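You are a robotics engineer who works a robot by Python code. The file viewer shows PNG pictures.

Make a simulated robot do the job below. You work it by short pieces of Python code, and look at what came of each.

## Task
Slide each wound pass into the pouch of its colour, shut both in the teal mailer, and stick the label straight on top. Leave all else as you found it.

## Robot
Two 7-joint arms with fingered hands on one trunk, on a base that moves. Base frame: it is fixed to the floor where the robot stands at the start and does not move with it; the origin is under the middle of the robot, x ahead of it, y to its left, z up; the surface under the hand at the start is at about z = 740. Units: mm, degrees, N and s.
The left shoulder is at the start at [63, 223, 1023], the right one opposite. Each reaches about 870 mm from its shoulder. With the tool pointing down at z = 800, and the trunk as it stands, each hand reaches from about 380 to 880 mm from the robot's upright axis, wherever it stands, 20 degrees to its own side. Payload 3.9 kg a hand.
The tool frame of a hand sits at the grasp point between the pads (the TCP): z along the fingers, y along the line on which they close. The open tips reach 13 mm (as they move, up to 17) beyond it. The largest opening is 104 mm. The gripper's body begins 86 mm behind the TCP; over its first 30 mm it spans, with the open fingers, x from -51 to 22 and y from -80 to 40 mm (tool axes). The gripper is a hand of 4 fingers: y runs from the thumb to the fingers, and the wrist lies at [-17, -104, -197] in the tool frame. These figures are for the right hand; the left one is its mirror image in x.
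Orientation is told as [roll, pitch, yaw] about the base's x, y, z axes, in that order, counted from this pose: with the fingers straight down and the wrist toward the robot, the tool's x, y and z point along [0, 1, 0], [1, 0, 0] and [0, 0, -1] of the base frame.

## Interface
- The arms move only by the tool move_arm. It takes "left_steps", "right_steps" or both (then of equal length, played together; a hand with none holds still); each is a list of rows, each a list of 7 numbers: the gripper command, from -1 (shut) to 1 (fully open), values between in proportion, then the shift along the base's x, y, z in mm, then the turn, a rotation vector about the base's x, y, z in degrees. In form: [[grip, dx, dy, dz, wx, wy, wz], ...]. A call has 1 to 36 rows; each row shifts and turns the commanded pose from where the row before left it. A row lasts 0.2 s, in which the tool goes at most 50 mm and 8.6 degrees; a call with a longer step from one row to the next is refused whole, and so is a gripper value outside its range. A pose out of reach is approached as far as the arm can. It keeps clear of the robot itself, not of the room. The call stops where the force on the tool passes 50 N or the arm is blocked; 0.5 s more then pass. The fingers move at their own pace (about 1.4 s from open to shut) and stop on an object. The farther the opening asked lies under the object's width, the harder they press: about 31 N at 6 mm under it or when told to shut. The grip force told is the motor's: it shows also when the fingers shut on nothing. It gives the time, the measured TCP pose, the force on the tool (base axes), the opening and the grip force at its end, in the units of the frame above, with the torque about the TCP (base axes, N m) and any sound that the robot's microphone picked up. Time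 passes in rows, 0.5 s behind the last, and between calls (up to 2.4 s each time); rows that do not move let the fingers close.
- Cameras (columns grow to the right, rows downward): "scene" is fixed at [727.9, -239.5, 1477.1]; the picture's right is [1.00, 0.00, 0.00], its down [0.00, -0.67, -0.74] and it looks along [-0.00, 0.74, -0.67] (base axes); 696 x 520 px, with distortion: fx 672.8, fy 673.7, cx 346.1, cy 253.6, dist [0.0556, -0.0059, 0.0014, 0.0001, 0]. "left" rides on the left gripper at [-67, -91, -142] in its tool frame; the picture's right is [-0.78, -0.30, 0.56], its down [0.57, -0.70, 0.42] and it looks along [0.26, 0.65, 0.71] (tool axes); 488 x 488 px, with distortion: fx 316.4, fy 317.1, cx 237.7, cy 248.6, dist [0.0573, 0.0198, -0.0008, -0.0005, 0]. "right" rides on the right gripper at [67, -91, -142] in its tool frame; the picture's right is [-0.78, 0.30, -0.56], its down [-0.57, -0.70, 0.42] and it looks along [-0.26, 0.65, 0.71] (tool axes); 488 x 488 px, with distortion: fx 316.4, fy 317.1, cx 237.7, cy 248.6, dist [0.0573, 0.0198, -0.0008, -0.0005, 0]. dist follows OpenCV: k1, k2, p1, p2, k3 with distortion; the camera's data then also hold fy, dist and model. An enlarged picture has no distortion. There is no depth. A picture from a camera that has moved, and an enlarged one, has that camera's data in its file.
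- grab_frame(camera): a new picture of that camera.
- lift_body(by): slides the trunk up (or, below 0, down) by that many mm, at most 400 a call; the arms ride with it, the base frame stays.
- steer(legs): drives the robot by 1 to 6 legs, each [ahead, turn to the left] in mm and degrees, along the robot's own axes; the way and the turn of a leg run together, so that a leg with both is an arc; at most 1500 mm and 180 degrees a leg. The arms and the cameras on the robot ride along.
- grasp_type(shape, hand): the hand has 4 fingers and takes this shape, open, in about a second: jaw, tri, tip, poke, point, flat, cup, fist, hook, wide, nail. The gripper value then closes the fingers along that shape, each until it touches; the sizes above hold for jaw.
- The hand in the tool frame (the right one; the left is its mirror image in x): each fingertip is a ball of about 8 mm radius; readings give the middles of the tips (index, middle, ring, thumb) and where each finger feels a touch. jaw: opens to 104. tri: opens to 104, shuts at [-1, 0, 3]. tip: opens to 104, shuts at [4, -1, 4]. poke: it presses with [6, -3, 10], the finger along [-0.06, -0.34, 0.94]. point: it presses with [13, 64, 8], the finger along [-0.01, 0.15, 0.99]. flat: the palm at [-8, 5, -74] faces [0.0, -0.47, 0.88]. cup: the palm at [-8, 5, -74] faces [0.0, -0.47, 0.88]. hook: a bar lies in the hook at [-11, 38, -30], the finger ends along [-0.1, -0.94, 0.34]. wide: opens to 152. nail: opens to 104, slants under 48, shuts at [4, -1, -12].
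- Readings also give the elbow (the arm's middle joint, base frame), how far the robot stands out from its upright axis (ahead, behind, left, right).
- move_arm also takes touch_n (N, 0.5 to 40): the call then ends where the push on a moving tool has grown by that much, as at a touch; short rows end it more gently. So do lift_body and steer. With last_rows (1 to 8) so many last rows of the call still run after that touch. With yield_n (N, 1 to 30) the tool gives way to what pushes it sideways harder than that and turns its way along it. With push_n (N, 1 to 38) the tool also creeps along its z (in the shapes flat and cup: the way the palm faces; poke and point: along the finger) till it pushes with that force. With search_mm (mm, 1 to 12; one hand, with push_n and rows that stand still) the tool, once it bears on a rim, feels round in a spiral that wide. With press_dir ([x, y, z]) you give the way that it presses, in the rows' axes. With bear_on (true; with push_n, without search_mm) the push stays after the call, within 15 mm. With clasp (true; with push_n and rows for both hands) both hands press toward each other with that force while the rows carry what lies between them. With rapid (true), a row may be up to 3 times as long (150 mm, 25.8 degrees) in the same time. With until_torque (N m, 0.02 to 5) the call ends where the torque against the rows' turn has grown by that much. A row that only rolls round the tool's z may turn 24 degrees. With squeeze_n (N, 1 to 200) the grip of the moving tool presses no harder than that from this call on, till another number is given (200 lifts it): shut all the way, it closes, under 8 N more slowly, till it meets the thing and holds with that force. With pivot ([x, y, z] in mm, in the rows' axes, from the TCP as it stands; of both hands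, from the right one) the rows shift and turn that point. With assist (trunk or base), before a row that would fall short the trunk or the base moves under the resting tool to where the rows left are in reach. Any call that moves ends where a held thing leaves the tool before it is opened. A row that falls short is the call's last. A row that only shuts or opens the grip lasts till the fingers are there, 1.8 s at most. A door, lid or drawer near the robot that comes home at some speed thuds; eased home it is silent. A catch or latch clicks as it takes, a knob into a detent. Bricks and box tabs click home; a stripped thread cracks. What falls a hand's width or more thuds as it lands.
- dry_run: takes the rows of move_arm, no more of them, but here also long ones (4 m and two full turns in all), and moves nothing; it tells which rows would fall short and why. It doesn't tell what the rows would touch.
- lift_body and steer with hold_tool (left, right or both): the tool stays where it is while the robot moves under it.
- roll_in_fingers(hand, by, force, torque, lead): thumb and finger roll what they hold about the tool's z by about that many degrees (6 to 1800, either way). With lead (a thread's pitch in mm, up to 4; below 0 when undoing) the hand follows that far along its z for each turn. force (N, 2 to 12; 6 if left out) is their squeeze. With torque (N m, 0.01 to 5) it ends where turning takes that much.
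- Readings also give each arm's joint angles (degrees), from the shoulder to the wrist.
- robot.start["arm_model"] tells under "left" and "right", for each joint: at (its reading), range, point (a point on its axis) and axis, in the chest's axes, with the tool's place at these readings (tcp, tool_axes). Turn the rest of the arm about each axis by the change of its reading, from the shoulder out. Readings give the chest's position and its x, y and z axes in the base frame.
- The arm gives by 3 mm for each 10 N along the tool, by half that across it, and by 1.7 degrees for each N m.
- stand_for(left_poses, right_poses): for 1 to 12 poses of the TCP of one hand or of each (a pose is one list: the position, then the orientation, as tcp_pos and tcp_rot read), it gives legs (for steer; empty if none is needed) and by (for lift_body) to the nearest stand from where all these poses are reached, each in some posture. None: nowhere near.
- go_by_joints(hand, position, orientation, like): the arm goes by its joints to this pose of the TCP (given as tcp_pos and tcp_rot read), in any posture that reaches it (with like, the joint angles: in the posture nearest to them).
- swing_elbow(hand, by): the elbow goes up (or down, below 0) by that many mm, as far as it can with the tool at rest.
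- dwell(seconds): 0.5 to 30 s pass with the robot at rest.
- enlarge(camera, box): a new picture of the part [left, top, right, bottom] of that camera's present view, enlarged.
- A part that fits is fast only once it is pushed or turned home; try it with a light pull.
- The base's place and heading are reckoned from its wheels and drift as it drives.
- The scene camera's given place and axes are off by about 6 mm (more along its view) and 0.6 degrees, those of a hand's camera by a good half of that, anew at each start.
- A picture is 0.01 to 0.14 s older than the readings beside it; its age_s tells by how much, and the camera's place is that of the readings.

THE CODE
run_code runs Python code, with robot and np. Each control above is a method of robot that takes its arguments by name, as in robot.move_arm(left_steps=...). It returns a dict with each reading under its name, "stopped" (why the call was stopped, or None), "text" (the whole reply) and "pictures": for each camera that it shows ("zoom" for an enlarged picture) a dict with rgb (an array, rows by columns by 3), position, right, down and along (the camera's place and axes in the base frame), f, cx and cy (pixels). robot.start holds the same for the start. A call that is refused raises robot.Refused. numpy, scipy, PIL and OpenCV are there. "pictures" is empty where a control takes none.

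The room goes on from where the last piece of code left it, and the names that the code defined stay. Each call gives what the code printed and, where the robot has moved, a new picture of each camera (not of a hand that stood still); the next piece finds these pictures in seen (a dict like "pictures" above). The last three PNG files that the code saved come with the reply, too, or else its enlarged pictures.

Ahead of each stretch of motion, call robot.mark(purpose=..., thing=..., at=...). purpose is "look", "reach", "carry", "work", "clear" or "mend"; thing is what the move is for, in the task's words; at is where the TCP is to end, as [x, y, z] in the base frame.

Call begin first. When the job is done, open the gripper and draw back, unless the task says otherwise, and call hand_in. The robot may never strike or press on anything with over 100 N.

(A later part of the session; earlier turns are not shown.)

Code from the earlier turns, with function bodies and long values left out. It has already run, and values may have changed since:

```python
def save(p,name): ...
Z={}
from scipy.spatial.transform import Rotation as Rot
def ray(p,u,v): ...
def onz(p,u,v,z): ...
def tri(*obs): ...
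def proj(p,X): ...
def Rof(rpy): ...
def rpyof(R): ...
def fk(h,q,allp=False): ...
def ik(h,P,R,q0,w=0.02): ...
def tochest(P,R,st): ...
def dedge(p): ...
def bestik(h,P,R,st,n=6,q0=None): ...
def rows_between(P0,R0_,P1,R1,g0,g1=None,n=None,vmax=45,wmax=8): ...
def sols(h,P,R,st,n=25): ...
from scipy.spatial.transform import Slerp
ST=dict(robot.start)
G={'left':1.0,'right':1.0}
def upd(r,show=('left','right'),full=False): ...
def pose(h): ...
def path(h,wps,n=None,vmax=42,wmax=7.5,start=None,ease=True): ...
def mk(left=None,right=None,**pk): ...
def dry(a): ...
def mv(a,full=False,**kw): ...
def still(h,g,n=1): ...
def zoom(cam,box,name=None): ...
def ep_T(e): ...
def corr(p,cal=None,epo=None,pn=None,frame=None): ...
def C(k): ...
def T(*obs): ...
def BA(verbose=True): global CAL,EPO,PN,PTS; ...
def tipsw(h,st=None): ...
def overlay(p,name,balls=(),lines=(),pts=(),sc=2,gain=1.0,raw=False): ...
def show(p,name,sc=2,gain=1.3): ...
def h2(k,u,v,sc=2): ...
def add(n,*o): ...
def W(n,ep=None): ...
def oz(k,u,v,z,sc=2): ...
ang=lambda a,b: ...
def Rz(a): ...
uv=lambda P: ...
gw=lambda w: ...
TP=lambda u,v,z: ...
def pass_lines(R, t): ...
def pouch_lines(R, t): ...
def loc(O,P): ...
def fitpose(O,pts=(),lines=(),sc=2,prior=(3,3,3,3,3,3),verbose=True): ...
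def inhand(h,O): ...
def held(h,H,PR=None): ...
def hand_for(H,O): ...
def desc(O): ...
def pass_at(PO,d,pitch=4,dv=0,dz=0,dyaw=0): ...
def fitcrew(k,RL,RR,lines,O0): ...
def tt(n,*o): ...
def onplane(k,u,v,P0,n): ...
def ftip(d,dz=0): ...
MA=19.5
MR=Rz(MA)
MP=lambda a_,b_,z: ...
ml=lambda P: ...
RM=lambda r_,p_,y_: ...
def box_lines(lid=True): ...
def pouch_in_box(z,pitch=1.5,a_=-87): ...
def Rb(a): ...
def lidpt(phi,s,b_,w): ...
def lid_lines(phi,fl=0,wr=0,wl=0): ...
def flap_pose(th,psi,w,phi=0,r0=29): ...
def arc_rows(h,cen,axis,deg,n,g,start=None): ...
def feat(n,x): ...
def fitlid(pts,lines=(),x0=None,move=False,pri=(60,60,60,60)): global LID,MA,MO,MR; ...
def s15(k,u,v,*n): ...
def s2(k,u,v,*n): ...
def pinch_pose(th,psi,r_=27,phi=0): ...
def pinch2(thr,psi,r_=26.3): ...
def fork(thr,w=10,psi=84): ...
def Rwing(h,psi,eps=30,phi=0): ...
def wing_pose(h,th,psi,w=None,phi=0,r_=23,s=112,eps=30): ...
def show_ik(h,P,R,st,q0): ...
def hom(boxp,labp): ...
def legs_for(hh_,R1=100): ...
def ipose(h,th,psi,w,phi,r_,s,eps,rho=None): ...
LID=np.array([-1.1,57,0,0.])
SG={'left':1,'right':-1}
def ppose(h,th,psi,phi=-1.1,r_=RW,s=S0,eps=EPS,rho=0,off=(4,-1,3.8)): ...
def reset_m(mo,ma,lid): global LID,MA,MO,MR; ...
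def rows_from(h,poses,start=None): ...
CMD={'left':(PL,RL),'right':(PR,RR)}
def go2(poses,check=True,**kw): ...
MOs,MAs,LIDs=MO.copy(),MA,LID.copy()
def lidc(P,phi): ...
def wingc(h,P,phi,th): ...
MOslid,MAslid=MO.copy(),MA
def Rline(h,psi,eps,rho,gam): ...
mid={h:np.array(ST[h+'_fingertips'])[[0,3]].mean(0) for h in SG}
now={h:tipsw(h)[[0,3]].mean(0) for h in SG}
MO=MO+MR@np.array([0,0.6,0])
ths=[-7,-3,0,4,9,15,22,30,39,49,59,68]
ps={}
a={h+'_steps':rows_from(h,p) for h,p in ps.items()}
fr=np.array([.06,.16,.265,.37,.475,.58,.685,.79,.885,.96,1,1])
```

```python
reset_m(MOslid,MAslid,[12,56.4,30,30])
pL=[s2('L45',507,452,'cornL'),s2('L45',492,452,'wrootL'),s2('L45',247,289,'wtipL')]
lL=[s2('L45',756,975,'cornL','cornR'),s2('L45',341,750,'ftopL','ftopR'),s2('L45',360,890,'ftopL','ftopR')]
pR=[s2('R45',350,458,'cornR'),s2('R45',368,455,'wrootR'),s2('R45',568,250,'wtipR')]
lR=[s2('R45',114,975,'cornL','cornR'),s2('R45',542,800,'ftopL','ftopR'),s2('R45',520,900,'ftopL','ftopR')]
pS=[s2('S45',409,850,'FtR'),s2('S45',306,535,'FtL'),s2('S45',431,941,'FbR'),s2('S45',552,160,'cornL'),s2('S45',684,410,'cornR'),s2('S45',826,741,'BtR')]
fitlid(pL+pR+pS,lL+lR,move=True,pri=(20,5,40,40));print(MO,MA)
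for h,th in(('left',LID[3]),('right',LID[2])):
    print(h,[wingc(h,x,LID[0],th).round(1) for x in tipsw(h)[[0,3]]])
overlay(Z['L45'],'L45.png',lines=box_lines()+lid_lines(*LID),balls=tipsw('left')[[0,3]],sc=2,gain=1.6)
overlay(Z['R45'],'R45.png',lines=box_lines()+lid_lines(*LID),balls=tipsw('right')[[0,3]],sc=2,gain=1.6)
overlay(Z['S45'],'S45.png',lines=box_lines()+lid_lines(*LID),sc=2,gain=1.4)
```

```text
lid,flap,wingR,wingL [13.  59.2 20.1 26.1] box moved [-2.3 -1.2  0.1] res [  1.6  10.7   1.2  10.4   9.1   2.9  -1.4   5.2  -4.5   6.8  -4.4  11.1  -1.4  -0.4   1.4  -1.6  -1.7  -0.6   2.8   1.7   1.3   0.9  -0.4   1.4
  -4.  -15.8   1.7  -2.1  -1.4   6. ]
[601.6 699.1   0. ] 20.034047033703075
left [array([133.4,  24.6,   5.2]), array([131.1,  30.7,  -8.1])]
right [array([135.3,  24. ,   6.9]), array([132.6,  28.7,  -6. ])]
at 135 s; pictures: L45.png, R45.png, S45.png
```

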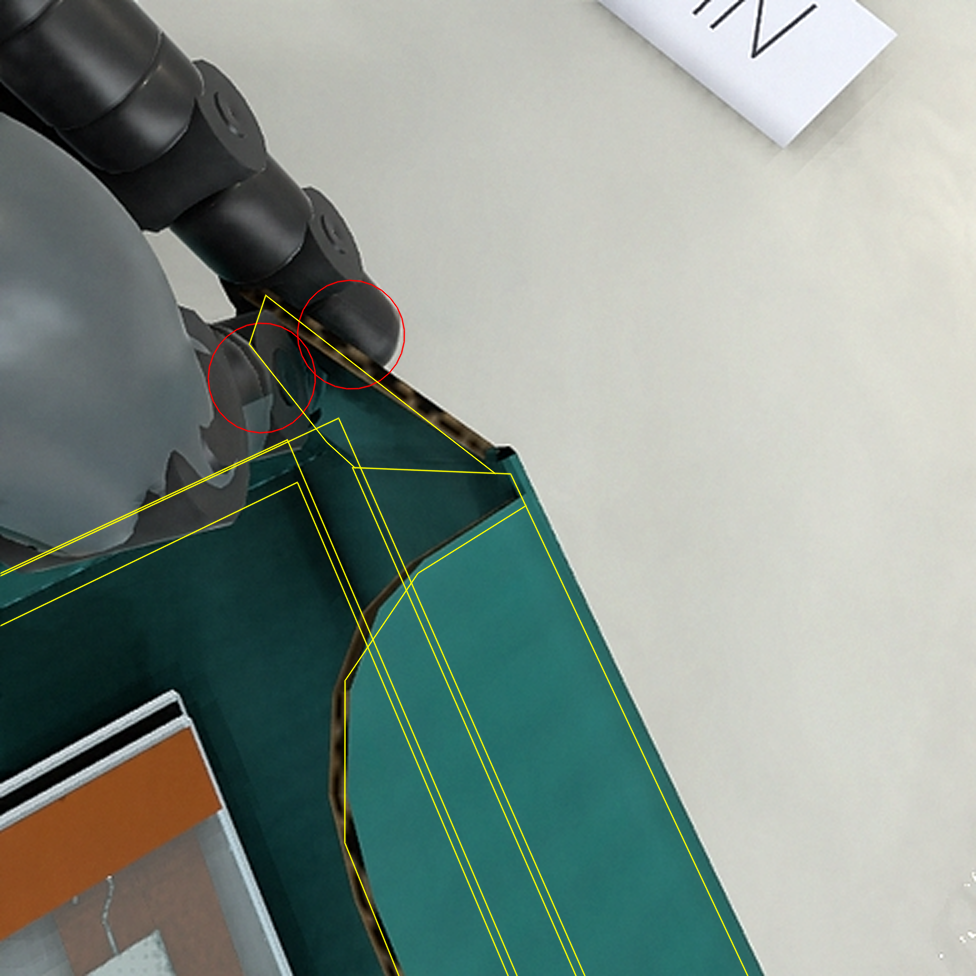

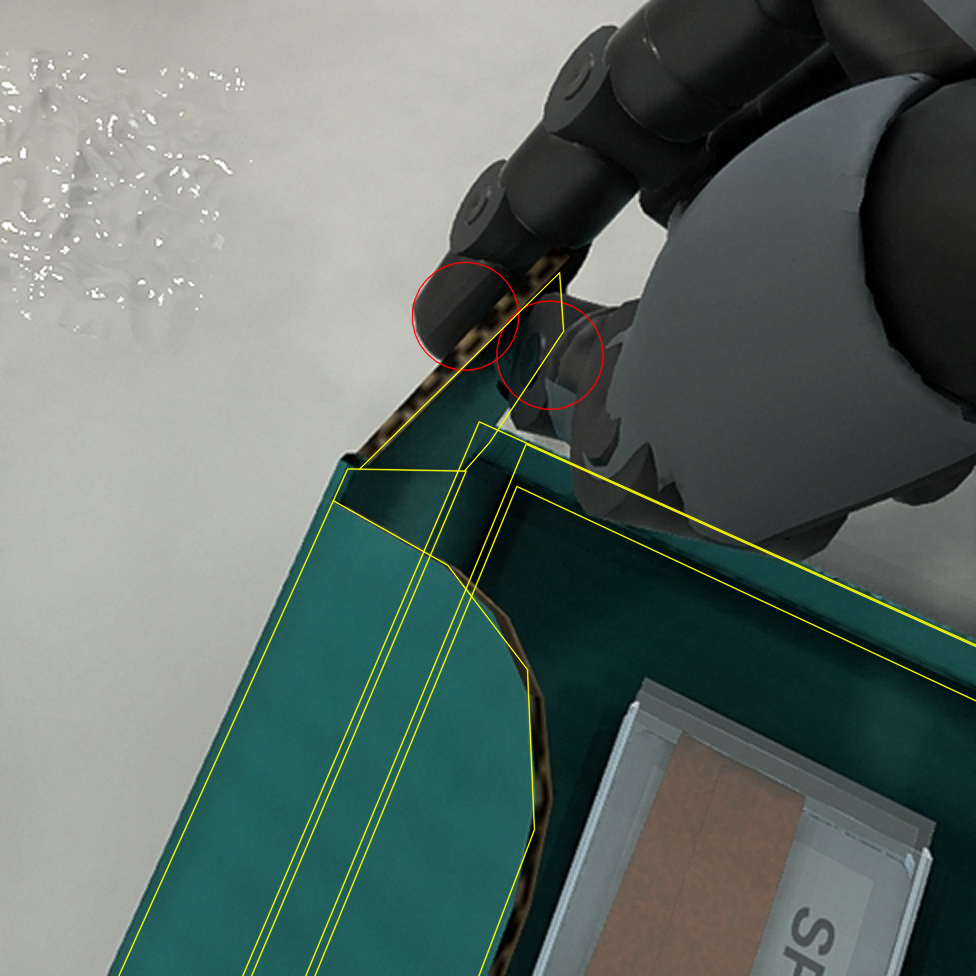

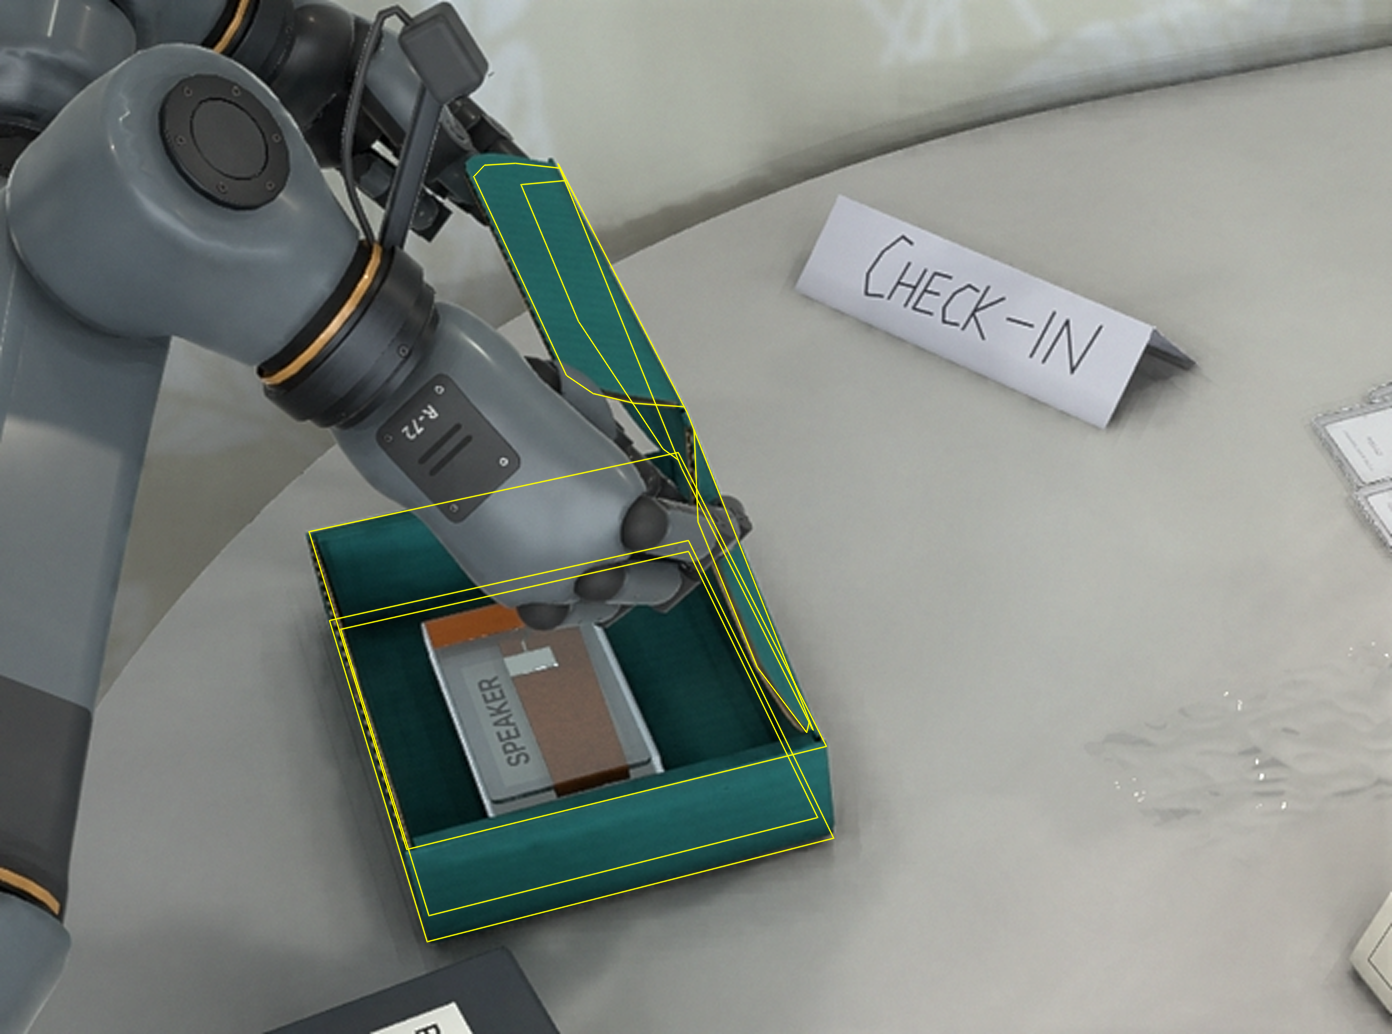

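```python
for h in SG: print(h,'rot err',(MR.T@Rot.from_matrix(pose(h)[1]@CMD[h][1].T).as_rotvec(degrees=True)).round(1))
def rel2(dl,dr,gl=None,gr=None,**kw):
    a={}
    for h,d,g in(('left',dl,gl),('right',dr,gr)):
        if d is None: continue
        g=[G[h]]*len(d) if g is None else g
        a[h+'_steps']=[[float(g[i]),*(MR@np.array(x[:3],float)).tolist(),*((MR@np.array(x[3:],float)).tolist() if len(x)>3 else [0,0,0])] for i,x in enumerate(d)]
    r=mv(a,**kw);rep([k.split('_')[0] for k in a]);return r
def rep(hs=('left','right')):
    for h in hs: print(h,'TCP',ml(pose(h)[0]).round(1),'F',(MR.T@np.array(ST[h+'_force'])).round(1),'tips',[ml(x).round(1) for x in tipsw(h)[[0,3]]],'elbow',ml(ST[h+'_elbow']).round())
d=np.array([[-2,2,-3],[-3.5,2.5,-2.5],[-3.5,2.5,-1.5],[-3,2.5,-1],[-2,1.5,-0.5]])
robot.mark(purpose='work',thing='side wings of the teal mailer',at=(pose('right')[0]+MR@d.sum(0)).round().tolist())
r=rel2(d*[1,-1,1],d)
```

```text
left rot err [-0.1 -0.1  1. ]
right rot err [-0.5  0.3 -0.8]
t 136.2 stopped: None
   left_tcp_pos: [505.3, 790.5, 912.8]
   left_tcp_rot: [-45.5, 23.7, 98.4]
   left_force: [-7.9, 24.2, 1.1]
   left_wrist_torque: [-0.15, -0.09, 0.27]
   left_width: 0.0
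   left_grip_force: 25.2
   left_fingertips: [[-7.0, 3.1, 3.6], [10.3, -1.9, -57.8], [31.1, -3.9, -65.2], [7.7, 2.4, -1.7]]
   left_touch: [[-3.8, 1.2, 3.0], -, -, [2.6, 5.3, -0.3]]
   left_joint angles: [19.4, 37.9, -21.9, 121.4, 12.0, -94.7, 138.3]
   left_elbow: [62.0, 790.5, 900.2]
   right_tcp_pos: [591.2, 569.0, 914.0]
   right_tcp_rot: [45.0, 23.4, -58.8]
   right_force: [10.5, -24.1, 2.3]
   right_wrist_torque: [0.11, 0.05, -0.1]
   right_width: 2.0
   right_grip_force: 25.3
   right_fingertips: [[6.6, 5.2, 2.9], [-11.2, -0.5, -57.7], [-30.4, -4.2, -64.1], [-6.4, 5.7, -3.8]]
   right_touch: [[3.1, 3.3, 1.6], -, -, [-1.3, 8.2, -1.8]]
   right_joint angles: [41.4, 14.1, -46.2, 103.0, 1.1, -106.5, 155.2]
   right_elbow: [367.6, 231.9, 914.7]
   left joints allow a turn about the tool's z of: [360.0, -50.0]
   right joints allow a turn about the tool's z of: [30.0, -130.0]
   robot x, y, heading: [12.6, 364.1, 19.9]
   chest position: [9.8, 363.1, 1112.7]
left TCP [-59.2 118.9 912.8] F [ 0.9 25.4  1.1] tips [array([-51.1, 121.1, 913.8]), array([-65.6, 120.7, 907.9])] elbow [-476.  271.  900.]
right TCP [ -54.4 -118.6  914. ] F [  1.6 -26.2   2.3] tips [array([ -46.6, -123. ,  914.3]), array([ -60.6, -124.5,  910. ])] elbow [-380. -359.  915.]
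at 136 s; pictures: scene, right, left
```

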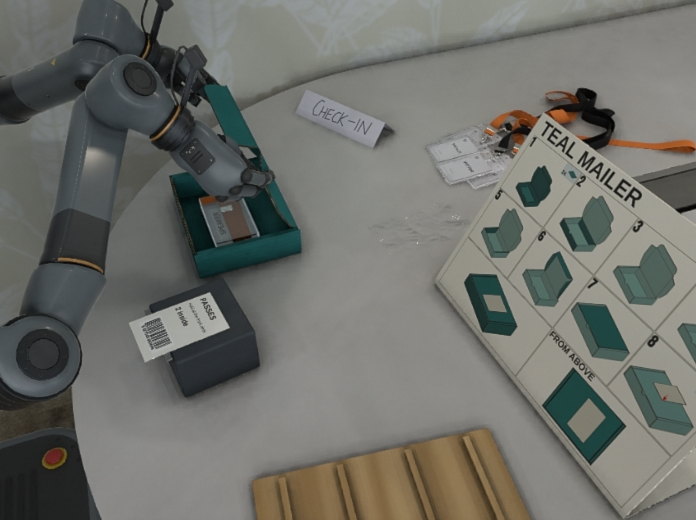

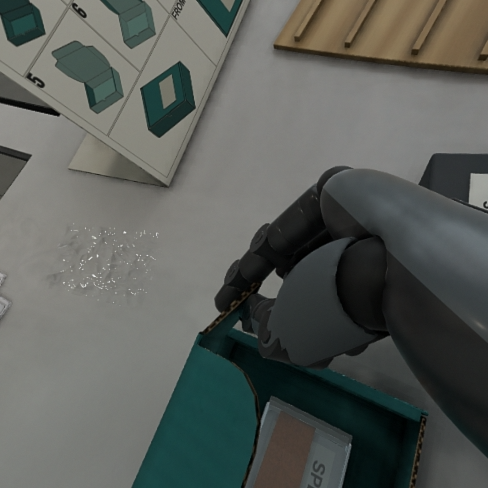

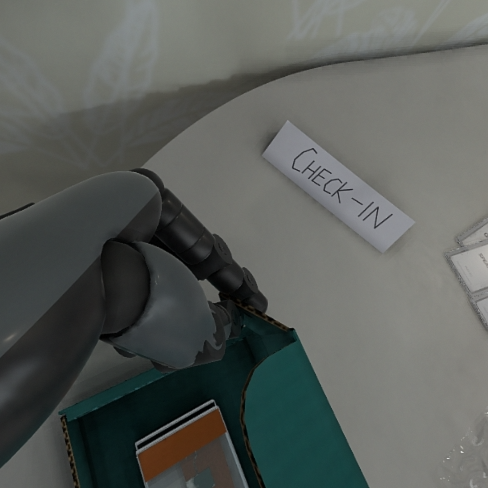

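```python
def look(n,bl=[160,220,428,488],br=[100,220,368,488],bs=[140,40,400,300],ov=False):
    for k,c,b in(('L','left',bl),('R','right',br),('S','scene',bs)):
        if b is None: continue
        kk=k+str(n);Z[kk]=zoom(c,b)
        if ov: overlay(Z[kk],kk+'.png',lines=box_lines()+lid_lines(*LID),balls=tipsw(c)[[0,3]] if k!='S' else (),sc=2,gain=1.6 if k!='S' else 1.4)
        else: show(Z[kk],kk+'.png',2,1.7 if k!='S' else 1.4)
look(46)
```

```text
at 136 s; pictures: L46.png, R46.png, S46.png
```

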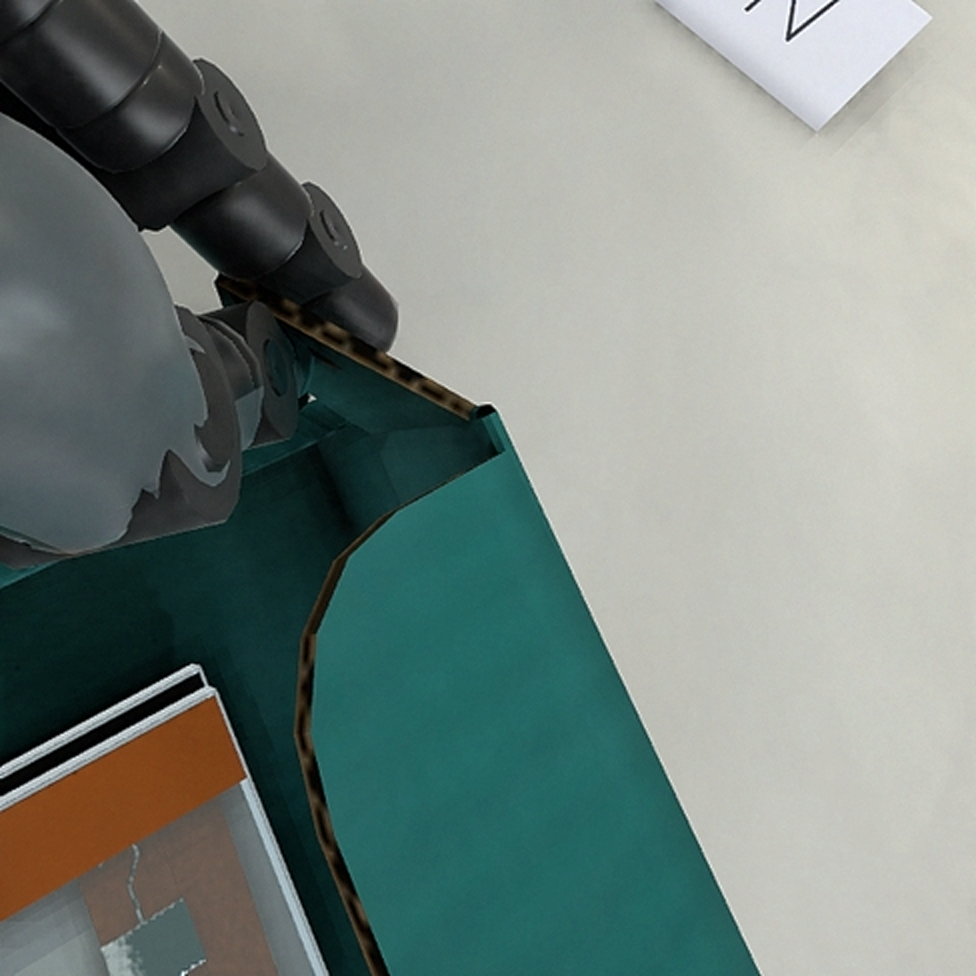

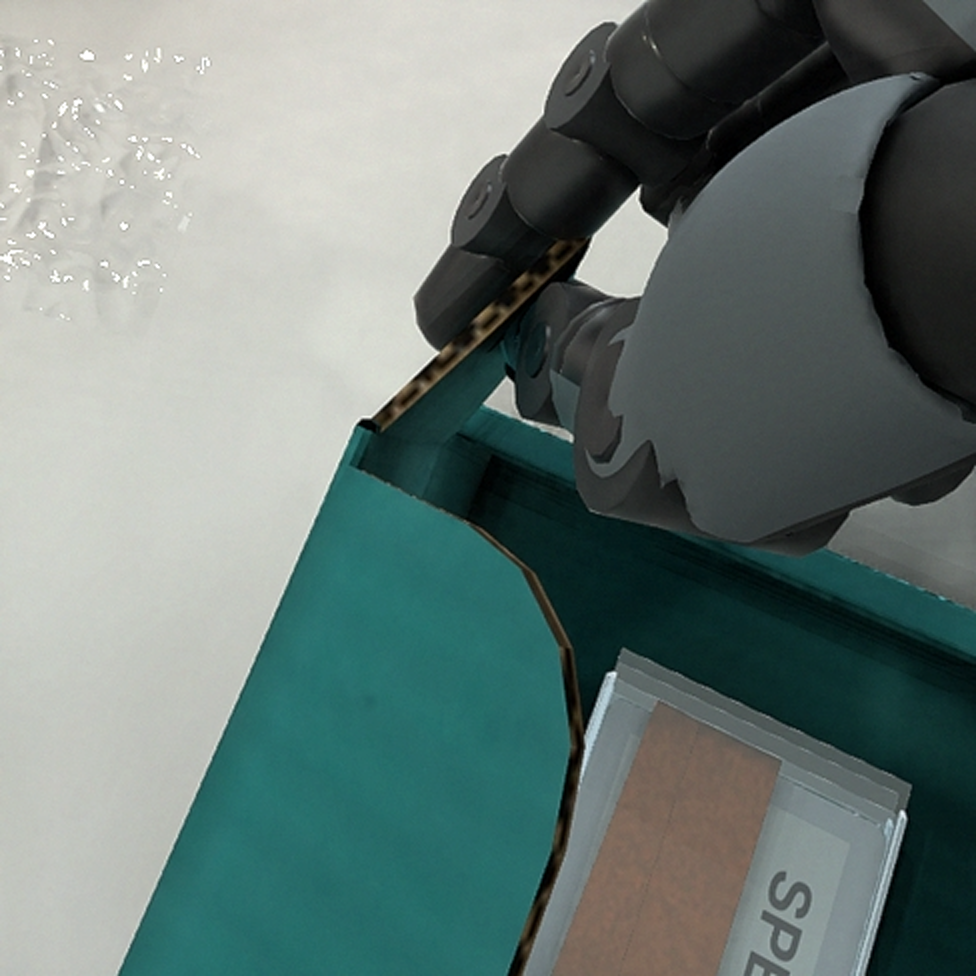

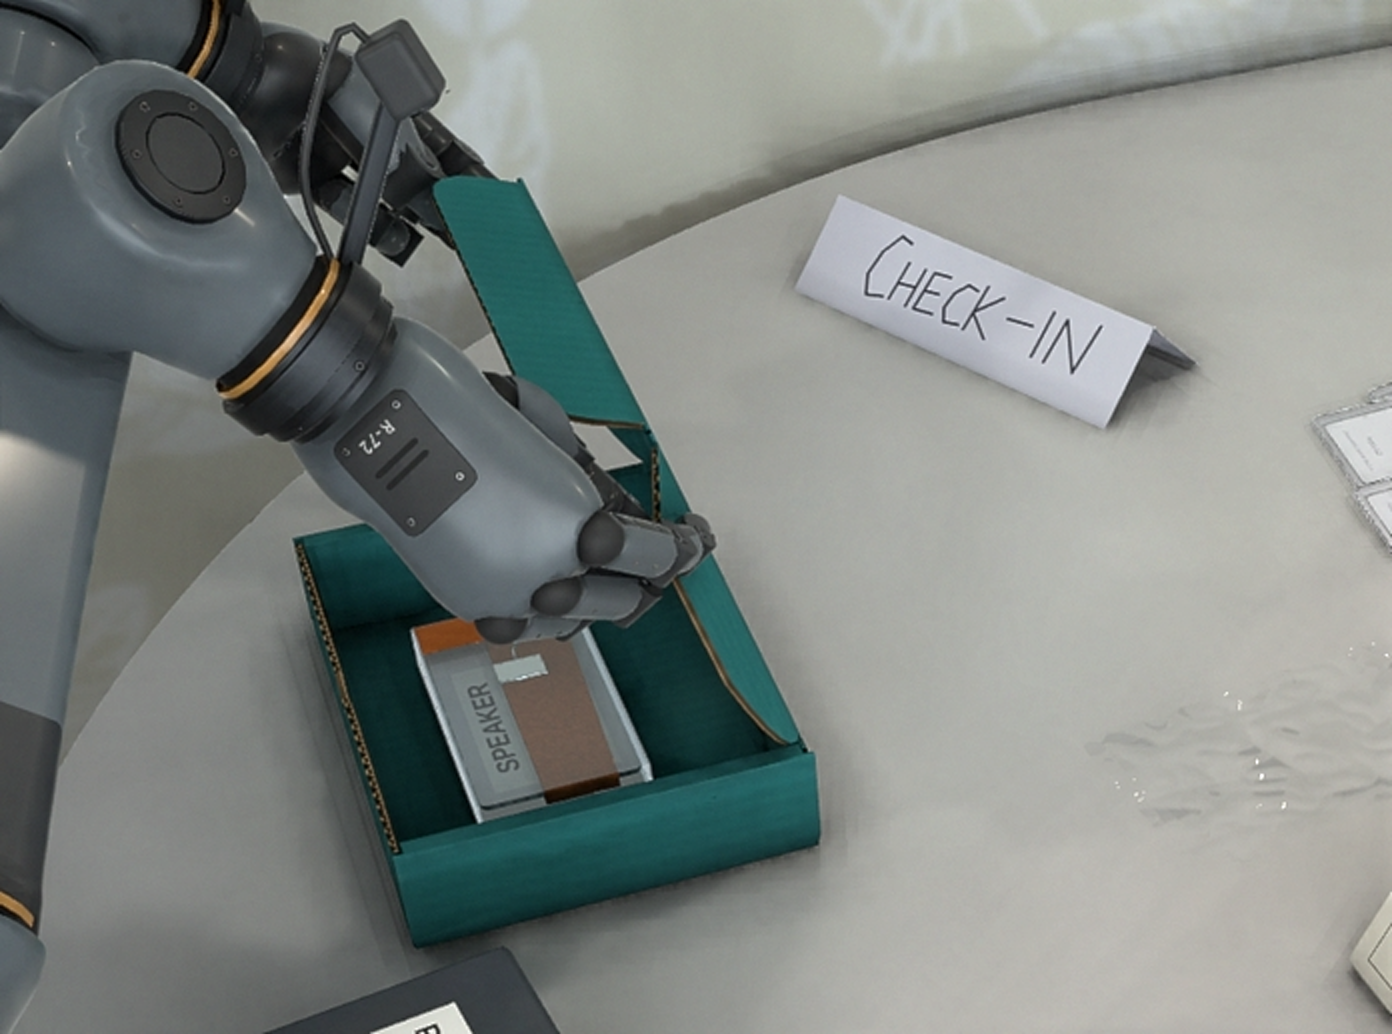

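```python
pL=[s2('L46',489,410,'cornL'),s2('L46',473,413,'wrootL'),s2('L46',225,281,'wtipL')]
lL=[s2('L46',756,975,'cornL','cornR'),s2('L46',304,735,'ftopL','ftopR'),s2('L46',345,890,'ftopL','ftopR')]
pR=[s2('R46',365,426,'cornR'),s2('R46',380,424,'wrootR'),s2('R46',580,240,'wtipR')]
lR=[s2('R46',122,975,'cornL','cornR'),s2('R46',576,760,'ftopL','ftopR'),s2('R46',545,890,'ftopL','ftopR')]
pS=[s2('S46',395,855,'FtR'),s2('S46',293,540,'FtL'),s2('S46',417,947,'FbR'),s2('S46',521,180,'cornL'),s2('S46',651,431,'cornR'),s2('S46',815,753,'BtR'),s2('S46',820,843,'BbR')]
fitlid(pL+pR+pS,lL+lR,move=True,pri=(20,5,40,40));print(MO,MA)
def wrep():
    for h,th in(('left',LID[3]),('right',LID[2])):
        print(h,[wingc(h,x,LID[0],th).round(1) for x in tipsw(h)[[0,3]]])
wrep()
```

```text
lid,flap,wingR,wingL [16.4 59.1 23.3 37.7] box moved [-4.2 -1.2 -0.5] res [-1.6  0.1  0.8 -0.4  0.3  0.1  1.7 -2.5 -2.1 -0.6  0.4 -0.4 -1.6 -2.7  3.7 -4.3 -1.7 -3.4  3.3 -3.1 -1.6 -3.  -1.3 -3.3  0.3 -1.9 -6.4 -6.7  1.8
  1.1 -1.9  6.3]
[597.4 697.9   0. ] 19.554161631084746
left [array([132.2,  21.8,   3.6]), array([130.6,  30.8,  -9.1])]
right [array([130.8,  22.5,   5.2]), array([130.7,  29.7,  -7.6])]
at 136 s; pictures: none, as the robot has not moved
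```

```python
def tpose(h,th,psi,phi,r_=28,s=126,eps=15,rho=None,off=(-1,0,3)):
    sg=SG[h];t_=np.radians(th);R=Rwing(h,psi,eps,phi if rho is None else rho)
    return lidpt(phi,s,sg*(101+r_*np.cos(t_)),r_*np.sin(t_))-R@[-sg*off[0],off[1],off[2]],R
a={}
for h in SG:
    sg=SG[h];P,R=pose(h)
    rows=[[-1,*(MR@[0,sg*d_,0]).tolist(),0,0,0] for d_ in(7,8,6)]+[[gw(14),0,0,0,0,0,0]]
    Pst=P+MR@[0,sg*2.5,0]   # where the tool rests once unloaded
    P1,R1=tpose(h,16,24,8)
    G[h]=gw(14)
    rows+=path(h,[(Pst+0.55*(P1-Pst)+MR@[0,sg*4,0],Slerp([0,1],Rot.from_matrix([R,R1]))(0.4).as_matrix(),gw(34)),(P1,R1,gw(50))],start=(Pst,R),n=11,wmax=8)
    a[h+'_steps']=rows;print(h,len(rows),ml(Pst),ml(P1))
robot.mark(purpose='mend',thing='side wings of the teal mailer',at=P1.round().tolist())
if len(a['left_steps'])==len(a['right_steps']) and dry(a):
    mv(a);rep()
    for h in SG: upd(robot.grasp_type(shape='tri',hand=h),show=[]);G[h]=1
    rep()
```

```text
left 15 [-55.8 120.6 912.8] [-26.8 130.3 915.3]
right 15 [ -49.  -121.9  914. ] [ -26.8 -130.3  915.3]
DRY [15, 15] every row is in reach
left fingertips at the last pose, as now bent (base frame): [[532.0, 815.0, 919.0], [486.0, 859.0, 914.0], [479.0, 868.0, 897.0], [528.0, 822.0, 907.0]]
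right fingertips at the last pose, as now bent (base frame): [[621.0, 566.0, 920.0], [613.0, 503.0, 915.0], [612.0, 493.0, 898.0], [623.0, 556.0, 909.0]]
t 140.2 stopped: None
   left_tcp_pos: [528.2, 817.7, 912.2]
   left_tcp_rot: [-77.4, -8.0, 42.4]
   left_force: [0.4, 0.5, 0.7]
   left_wrist_torque: [0.02, 0.0, 0.0]
   left_width: 49.3
   left_grip_force: 0.1
   left_fingertips: [[-9.9, 32.3, 3.6], [11.2, -3.6, -45.5], [30.1, -7.0, -54.0], [-0.5, -33.9, 3.3]]
   left_joint angles: [8.0, 62.4, -27.0, 103.6, 36.2, 4.8, 98.4]
   left_elbow: [-27.7, 848.4, 969.8]
   right_tcp_pos: [616.8, 562.6, 912.2]
   right_tcp_rot: [77.4, -7.7, -3.1]
   right_force: [-0.4, -0.2, -0.5]
   right_wrist_torque: [-0.01, -0.03, 0.01]
   right_width: 48.3
   right_grip_force: 0.0
   right_fingertips: [[9.8, 32.3, 4.6], [-10.8, -4.0, -46.4], [-30.4, -6.9, -54.0], [-0.5, -33.0, 3.3]]
   right_joint angles: [19.6, 35.1, -41.0, 99.5, -31.1, -16.6, 147.1]
   right_elbow: [315.5, 85.6, 889.8]
   left joints allow a turn about the tool's z of: [110.0, -180.0]
   right joints allow a turn about the tool's z of: [140.0, -360.0]
   robot x, y, heading: [12.6, 364.1, 19.9]
   chest position: [9.8, 363.2, 1112.9]
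left TCP [-25.1 136.  912.2] F [0.5 0.3 0.7] tips [array([  5.4, 142.8, 925.5]), array([-54.8, 120. , 907.3])] elbow [-539.  351.  970.]
right TCP [ -27.  -134.   912.2] F [-0.4 -0.1 -0.5] tips [array([   4. , -139.8,  925. ]), array([ -55.9, -118.6,  906.6])] elbow [-471. -483.  890.]
t 141.1 stopped: None
   robot x, y, heading: [12.6, 364.1, 19.9]
   chest position: [9.9, 363.2, 1113.0]
t 142.0 stopped: None
   robot x, y, heading: [12.6, 364.1, 19.9]
   chest position: [9.9, 363.2, 1113.0]
left TCP [-25.  136.3 912. ] F [-0.8  0.1 -0.4] tips [array([ 26. , 151. , 929.7]), array([-79. , 112.2, 903.5])] elbow [-539.  351.  970.]
right TCP [ -26.9 -133.9  912.6] F [ 0.7 -0.5  0.9] tips [array([  24.6, -148.6,  931.1]), array([ -81. , -110.9,  903.7])] elbow [-471. -483.  890.]
at 142 s; pictures: scene, right, left
```

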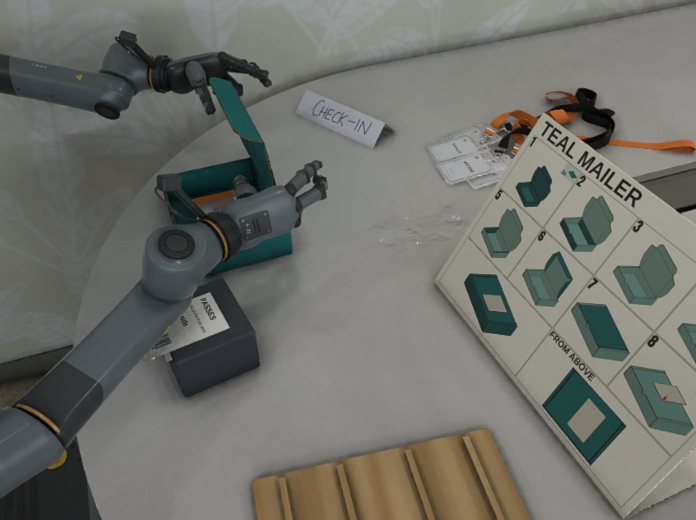

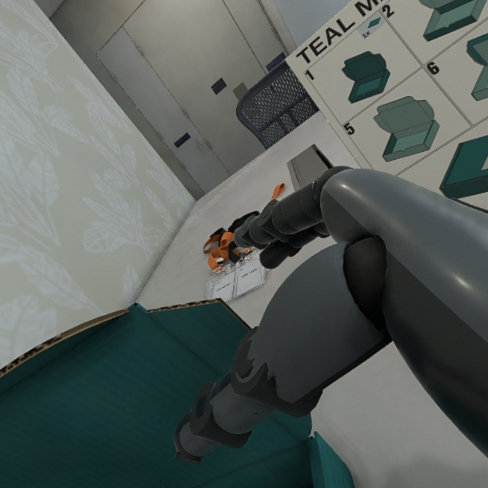

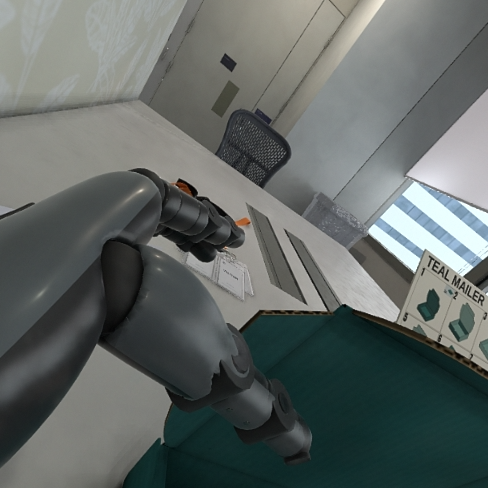

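```python
look(47,bl=[130,220,398,488],br=[90,220,358,488])
```

```text
at 146 s; pictures: L47.png, R47.png, S47.png
```

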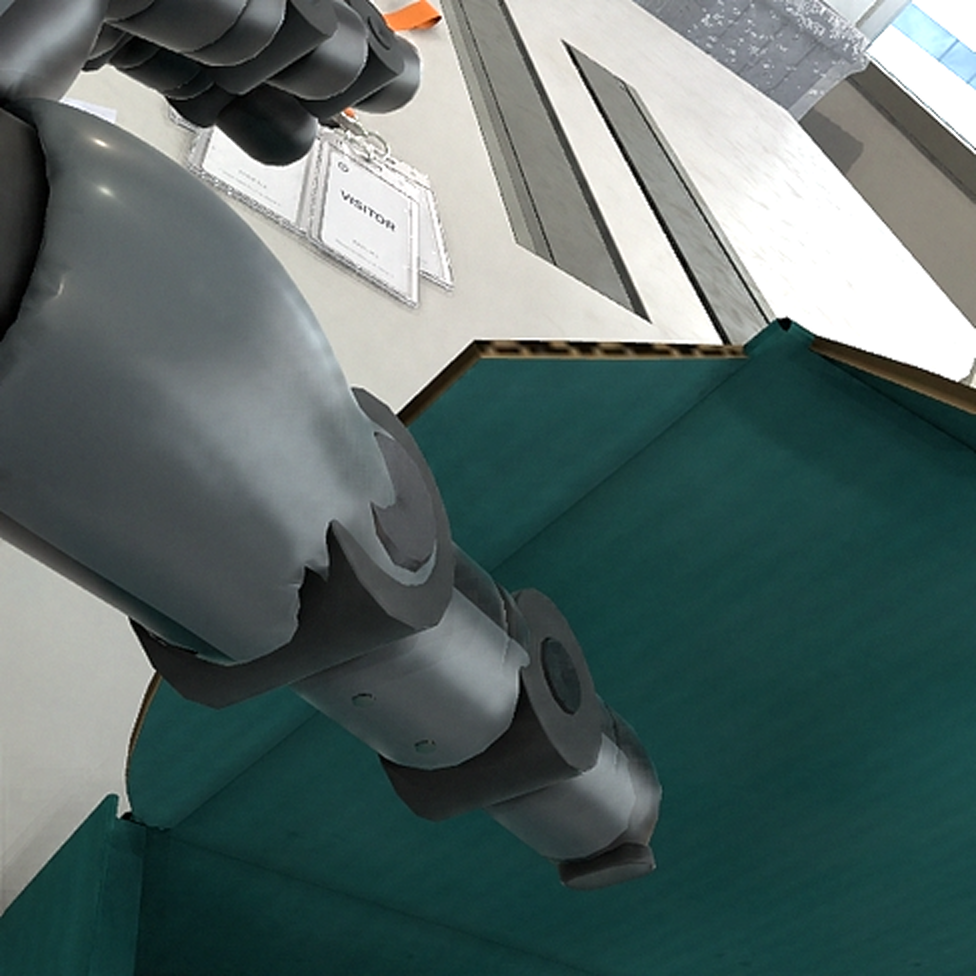

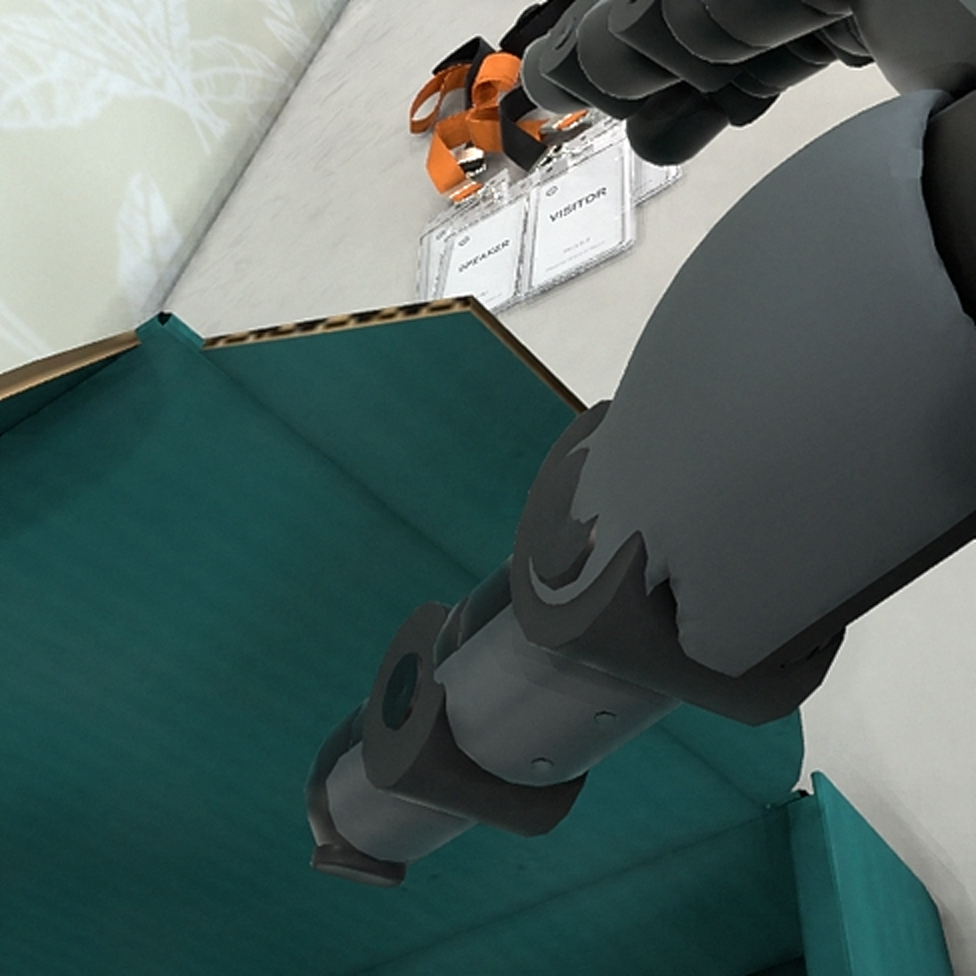

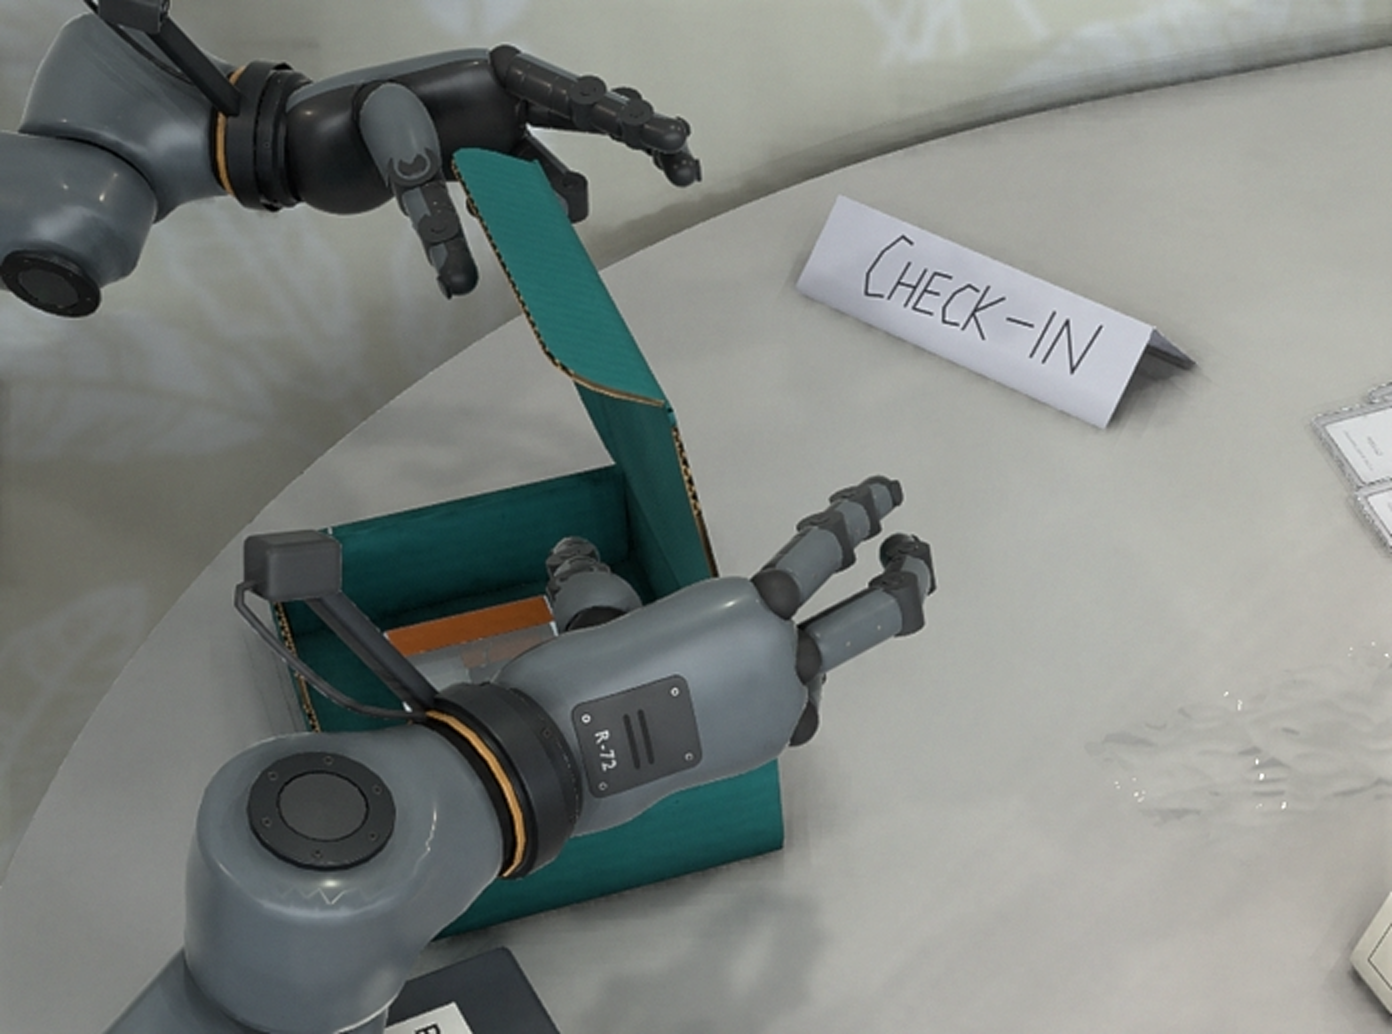

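```python
pL=[s2('L47',787,325,'cornL'),s2('L47',745,353,'wrootL'),s2('L47',477,348,'wtipL'),s2('L47',113,794,'BtL')]
pR=[s2('R47',163,319,'cornR'),s2('R47',205,343,'wrootR'),s2('R47',473,301,'wtipR'),s2('R47',818,772,'BtR'),s2('R47',938,912,'BbR')]
pS=[s2('S47',535,163,'cornL'),s2('S47',673,411,'cornR'),s2('S47',783,848,'BbR')]
lS=[s2('S47',470,195,'ftopL','ftopR'),s2('S47',540,335,'ftopL','ftopR'),s2('S47',440,940,'FbR','BbR'),s2('S47',335,529,'FtL','BtL'),s2('S47',610,466,'FtL','BtL')]
LID[:]=[5,57,5,15]
fitlid(pL+pR+pS,lS,move=True,pri=(20,5,40,40));print(MO,MA,'from the start',MO-np.array([578.5-7.1,682+1.7,0]))
wrep()
for k,c in(('L47','left'),('R47','right')): overlay(Z[k],k+'.png',lines=box_lines()+lid_lines(*LID),balls=tipsw(c)[[0,1,3]],sc=2,gain=1.6)
print(ST['left_fingertips'],ST['right_fingertips'])
```

```text
lid,flap,wingR,wingL [ 7.8 58.5  5.4 13.6] box moved [-16.7  -3.9   0.6] res [-1.3  0.4 -2.4  4.3  1.8 -0.4  2.1  1.7  2.4 -1.1  2.6  4.  -1.9 -0.2 -1.3  1.4  0.3 -4.4  2.3 -2.6 -2.9 -2.6 -0.3 -1.3  1.2 -1.   3.5  2.7  0.9]
[580.8 694.    0. ] 20.12843906071729 from the start [ 9.4 10.3  0. ]
left [array([132.4,  31.4,  72.7]), array([120.7,  20.2, -41.1])]
right [array([134.3,  44.1,  63.6]), array([121.5,  15.7, -47.6])]
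[[-11.4, 54.6, 3.8], [11.0, 60.2, 4.1], [30.1, -7.0, -54.0], [0.0, -59.8, 1.2]] [[12.2, 55.2, 3.7], [-10.9, 52.9, 3.9], [-30.4, -6.9, -54.0], [-0.7, -59.5, 0.6]]
at 146 s; pictures: L47.png, R47.png
```

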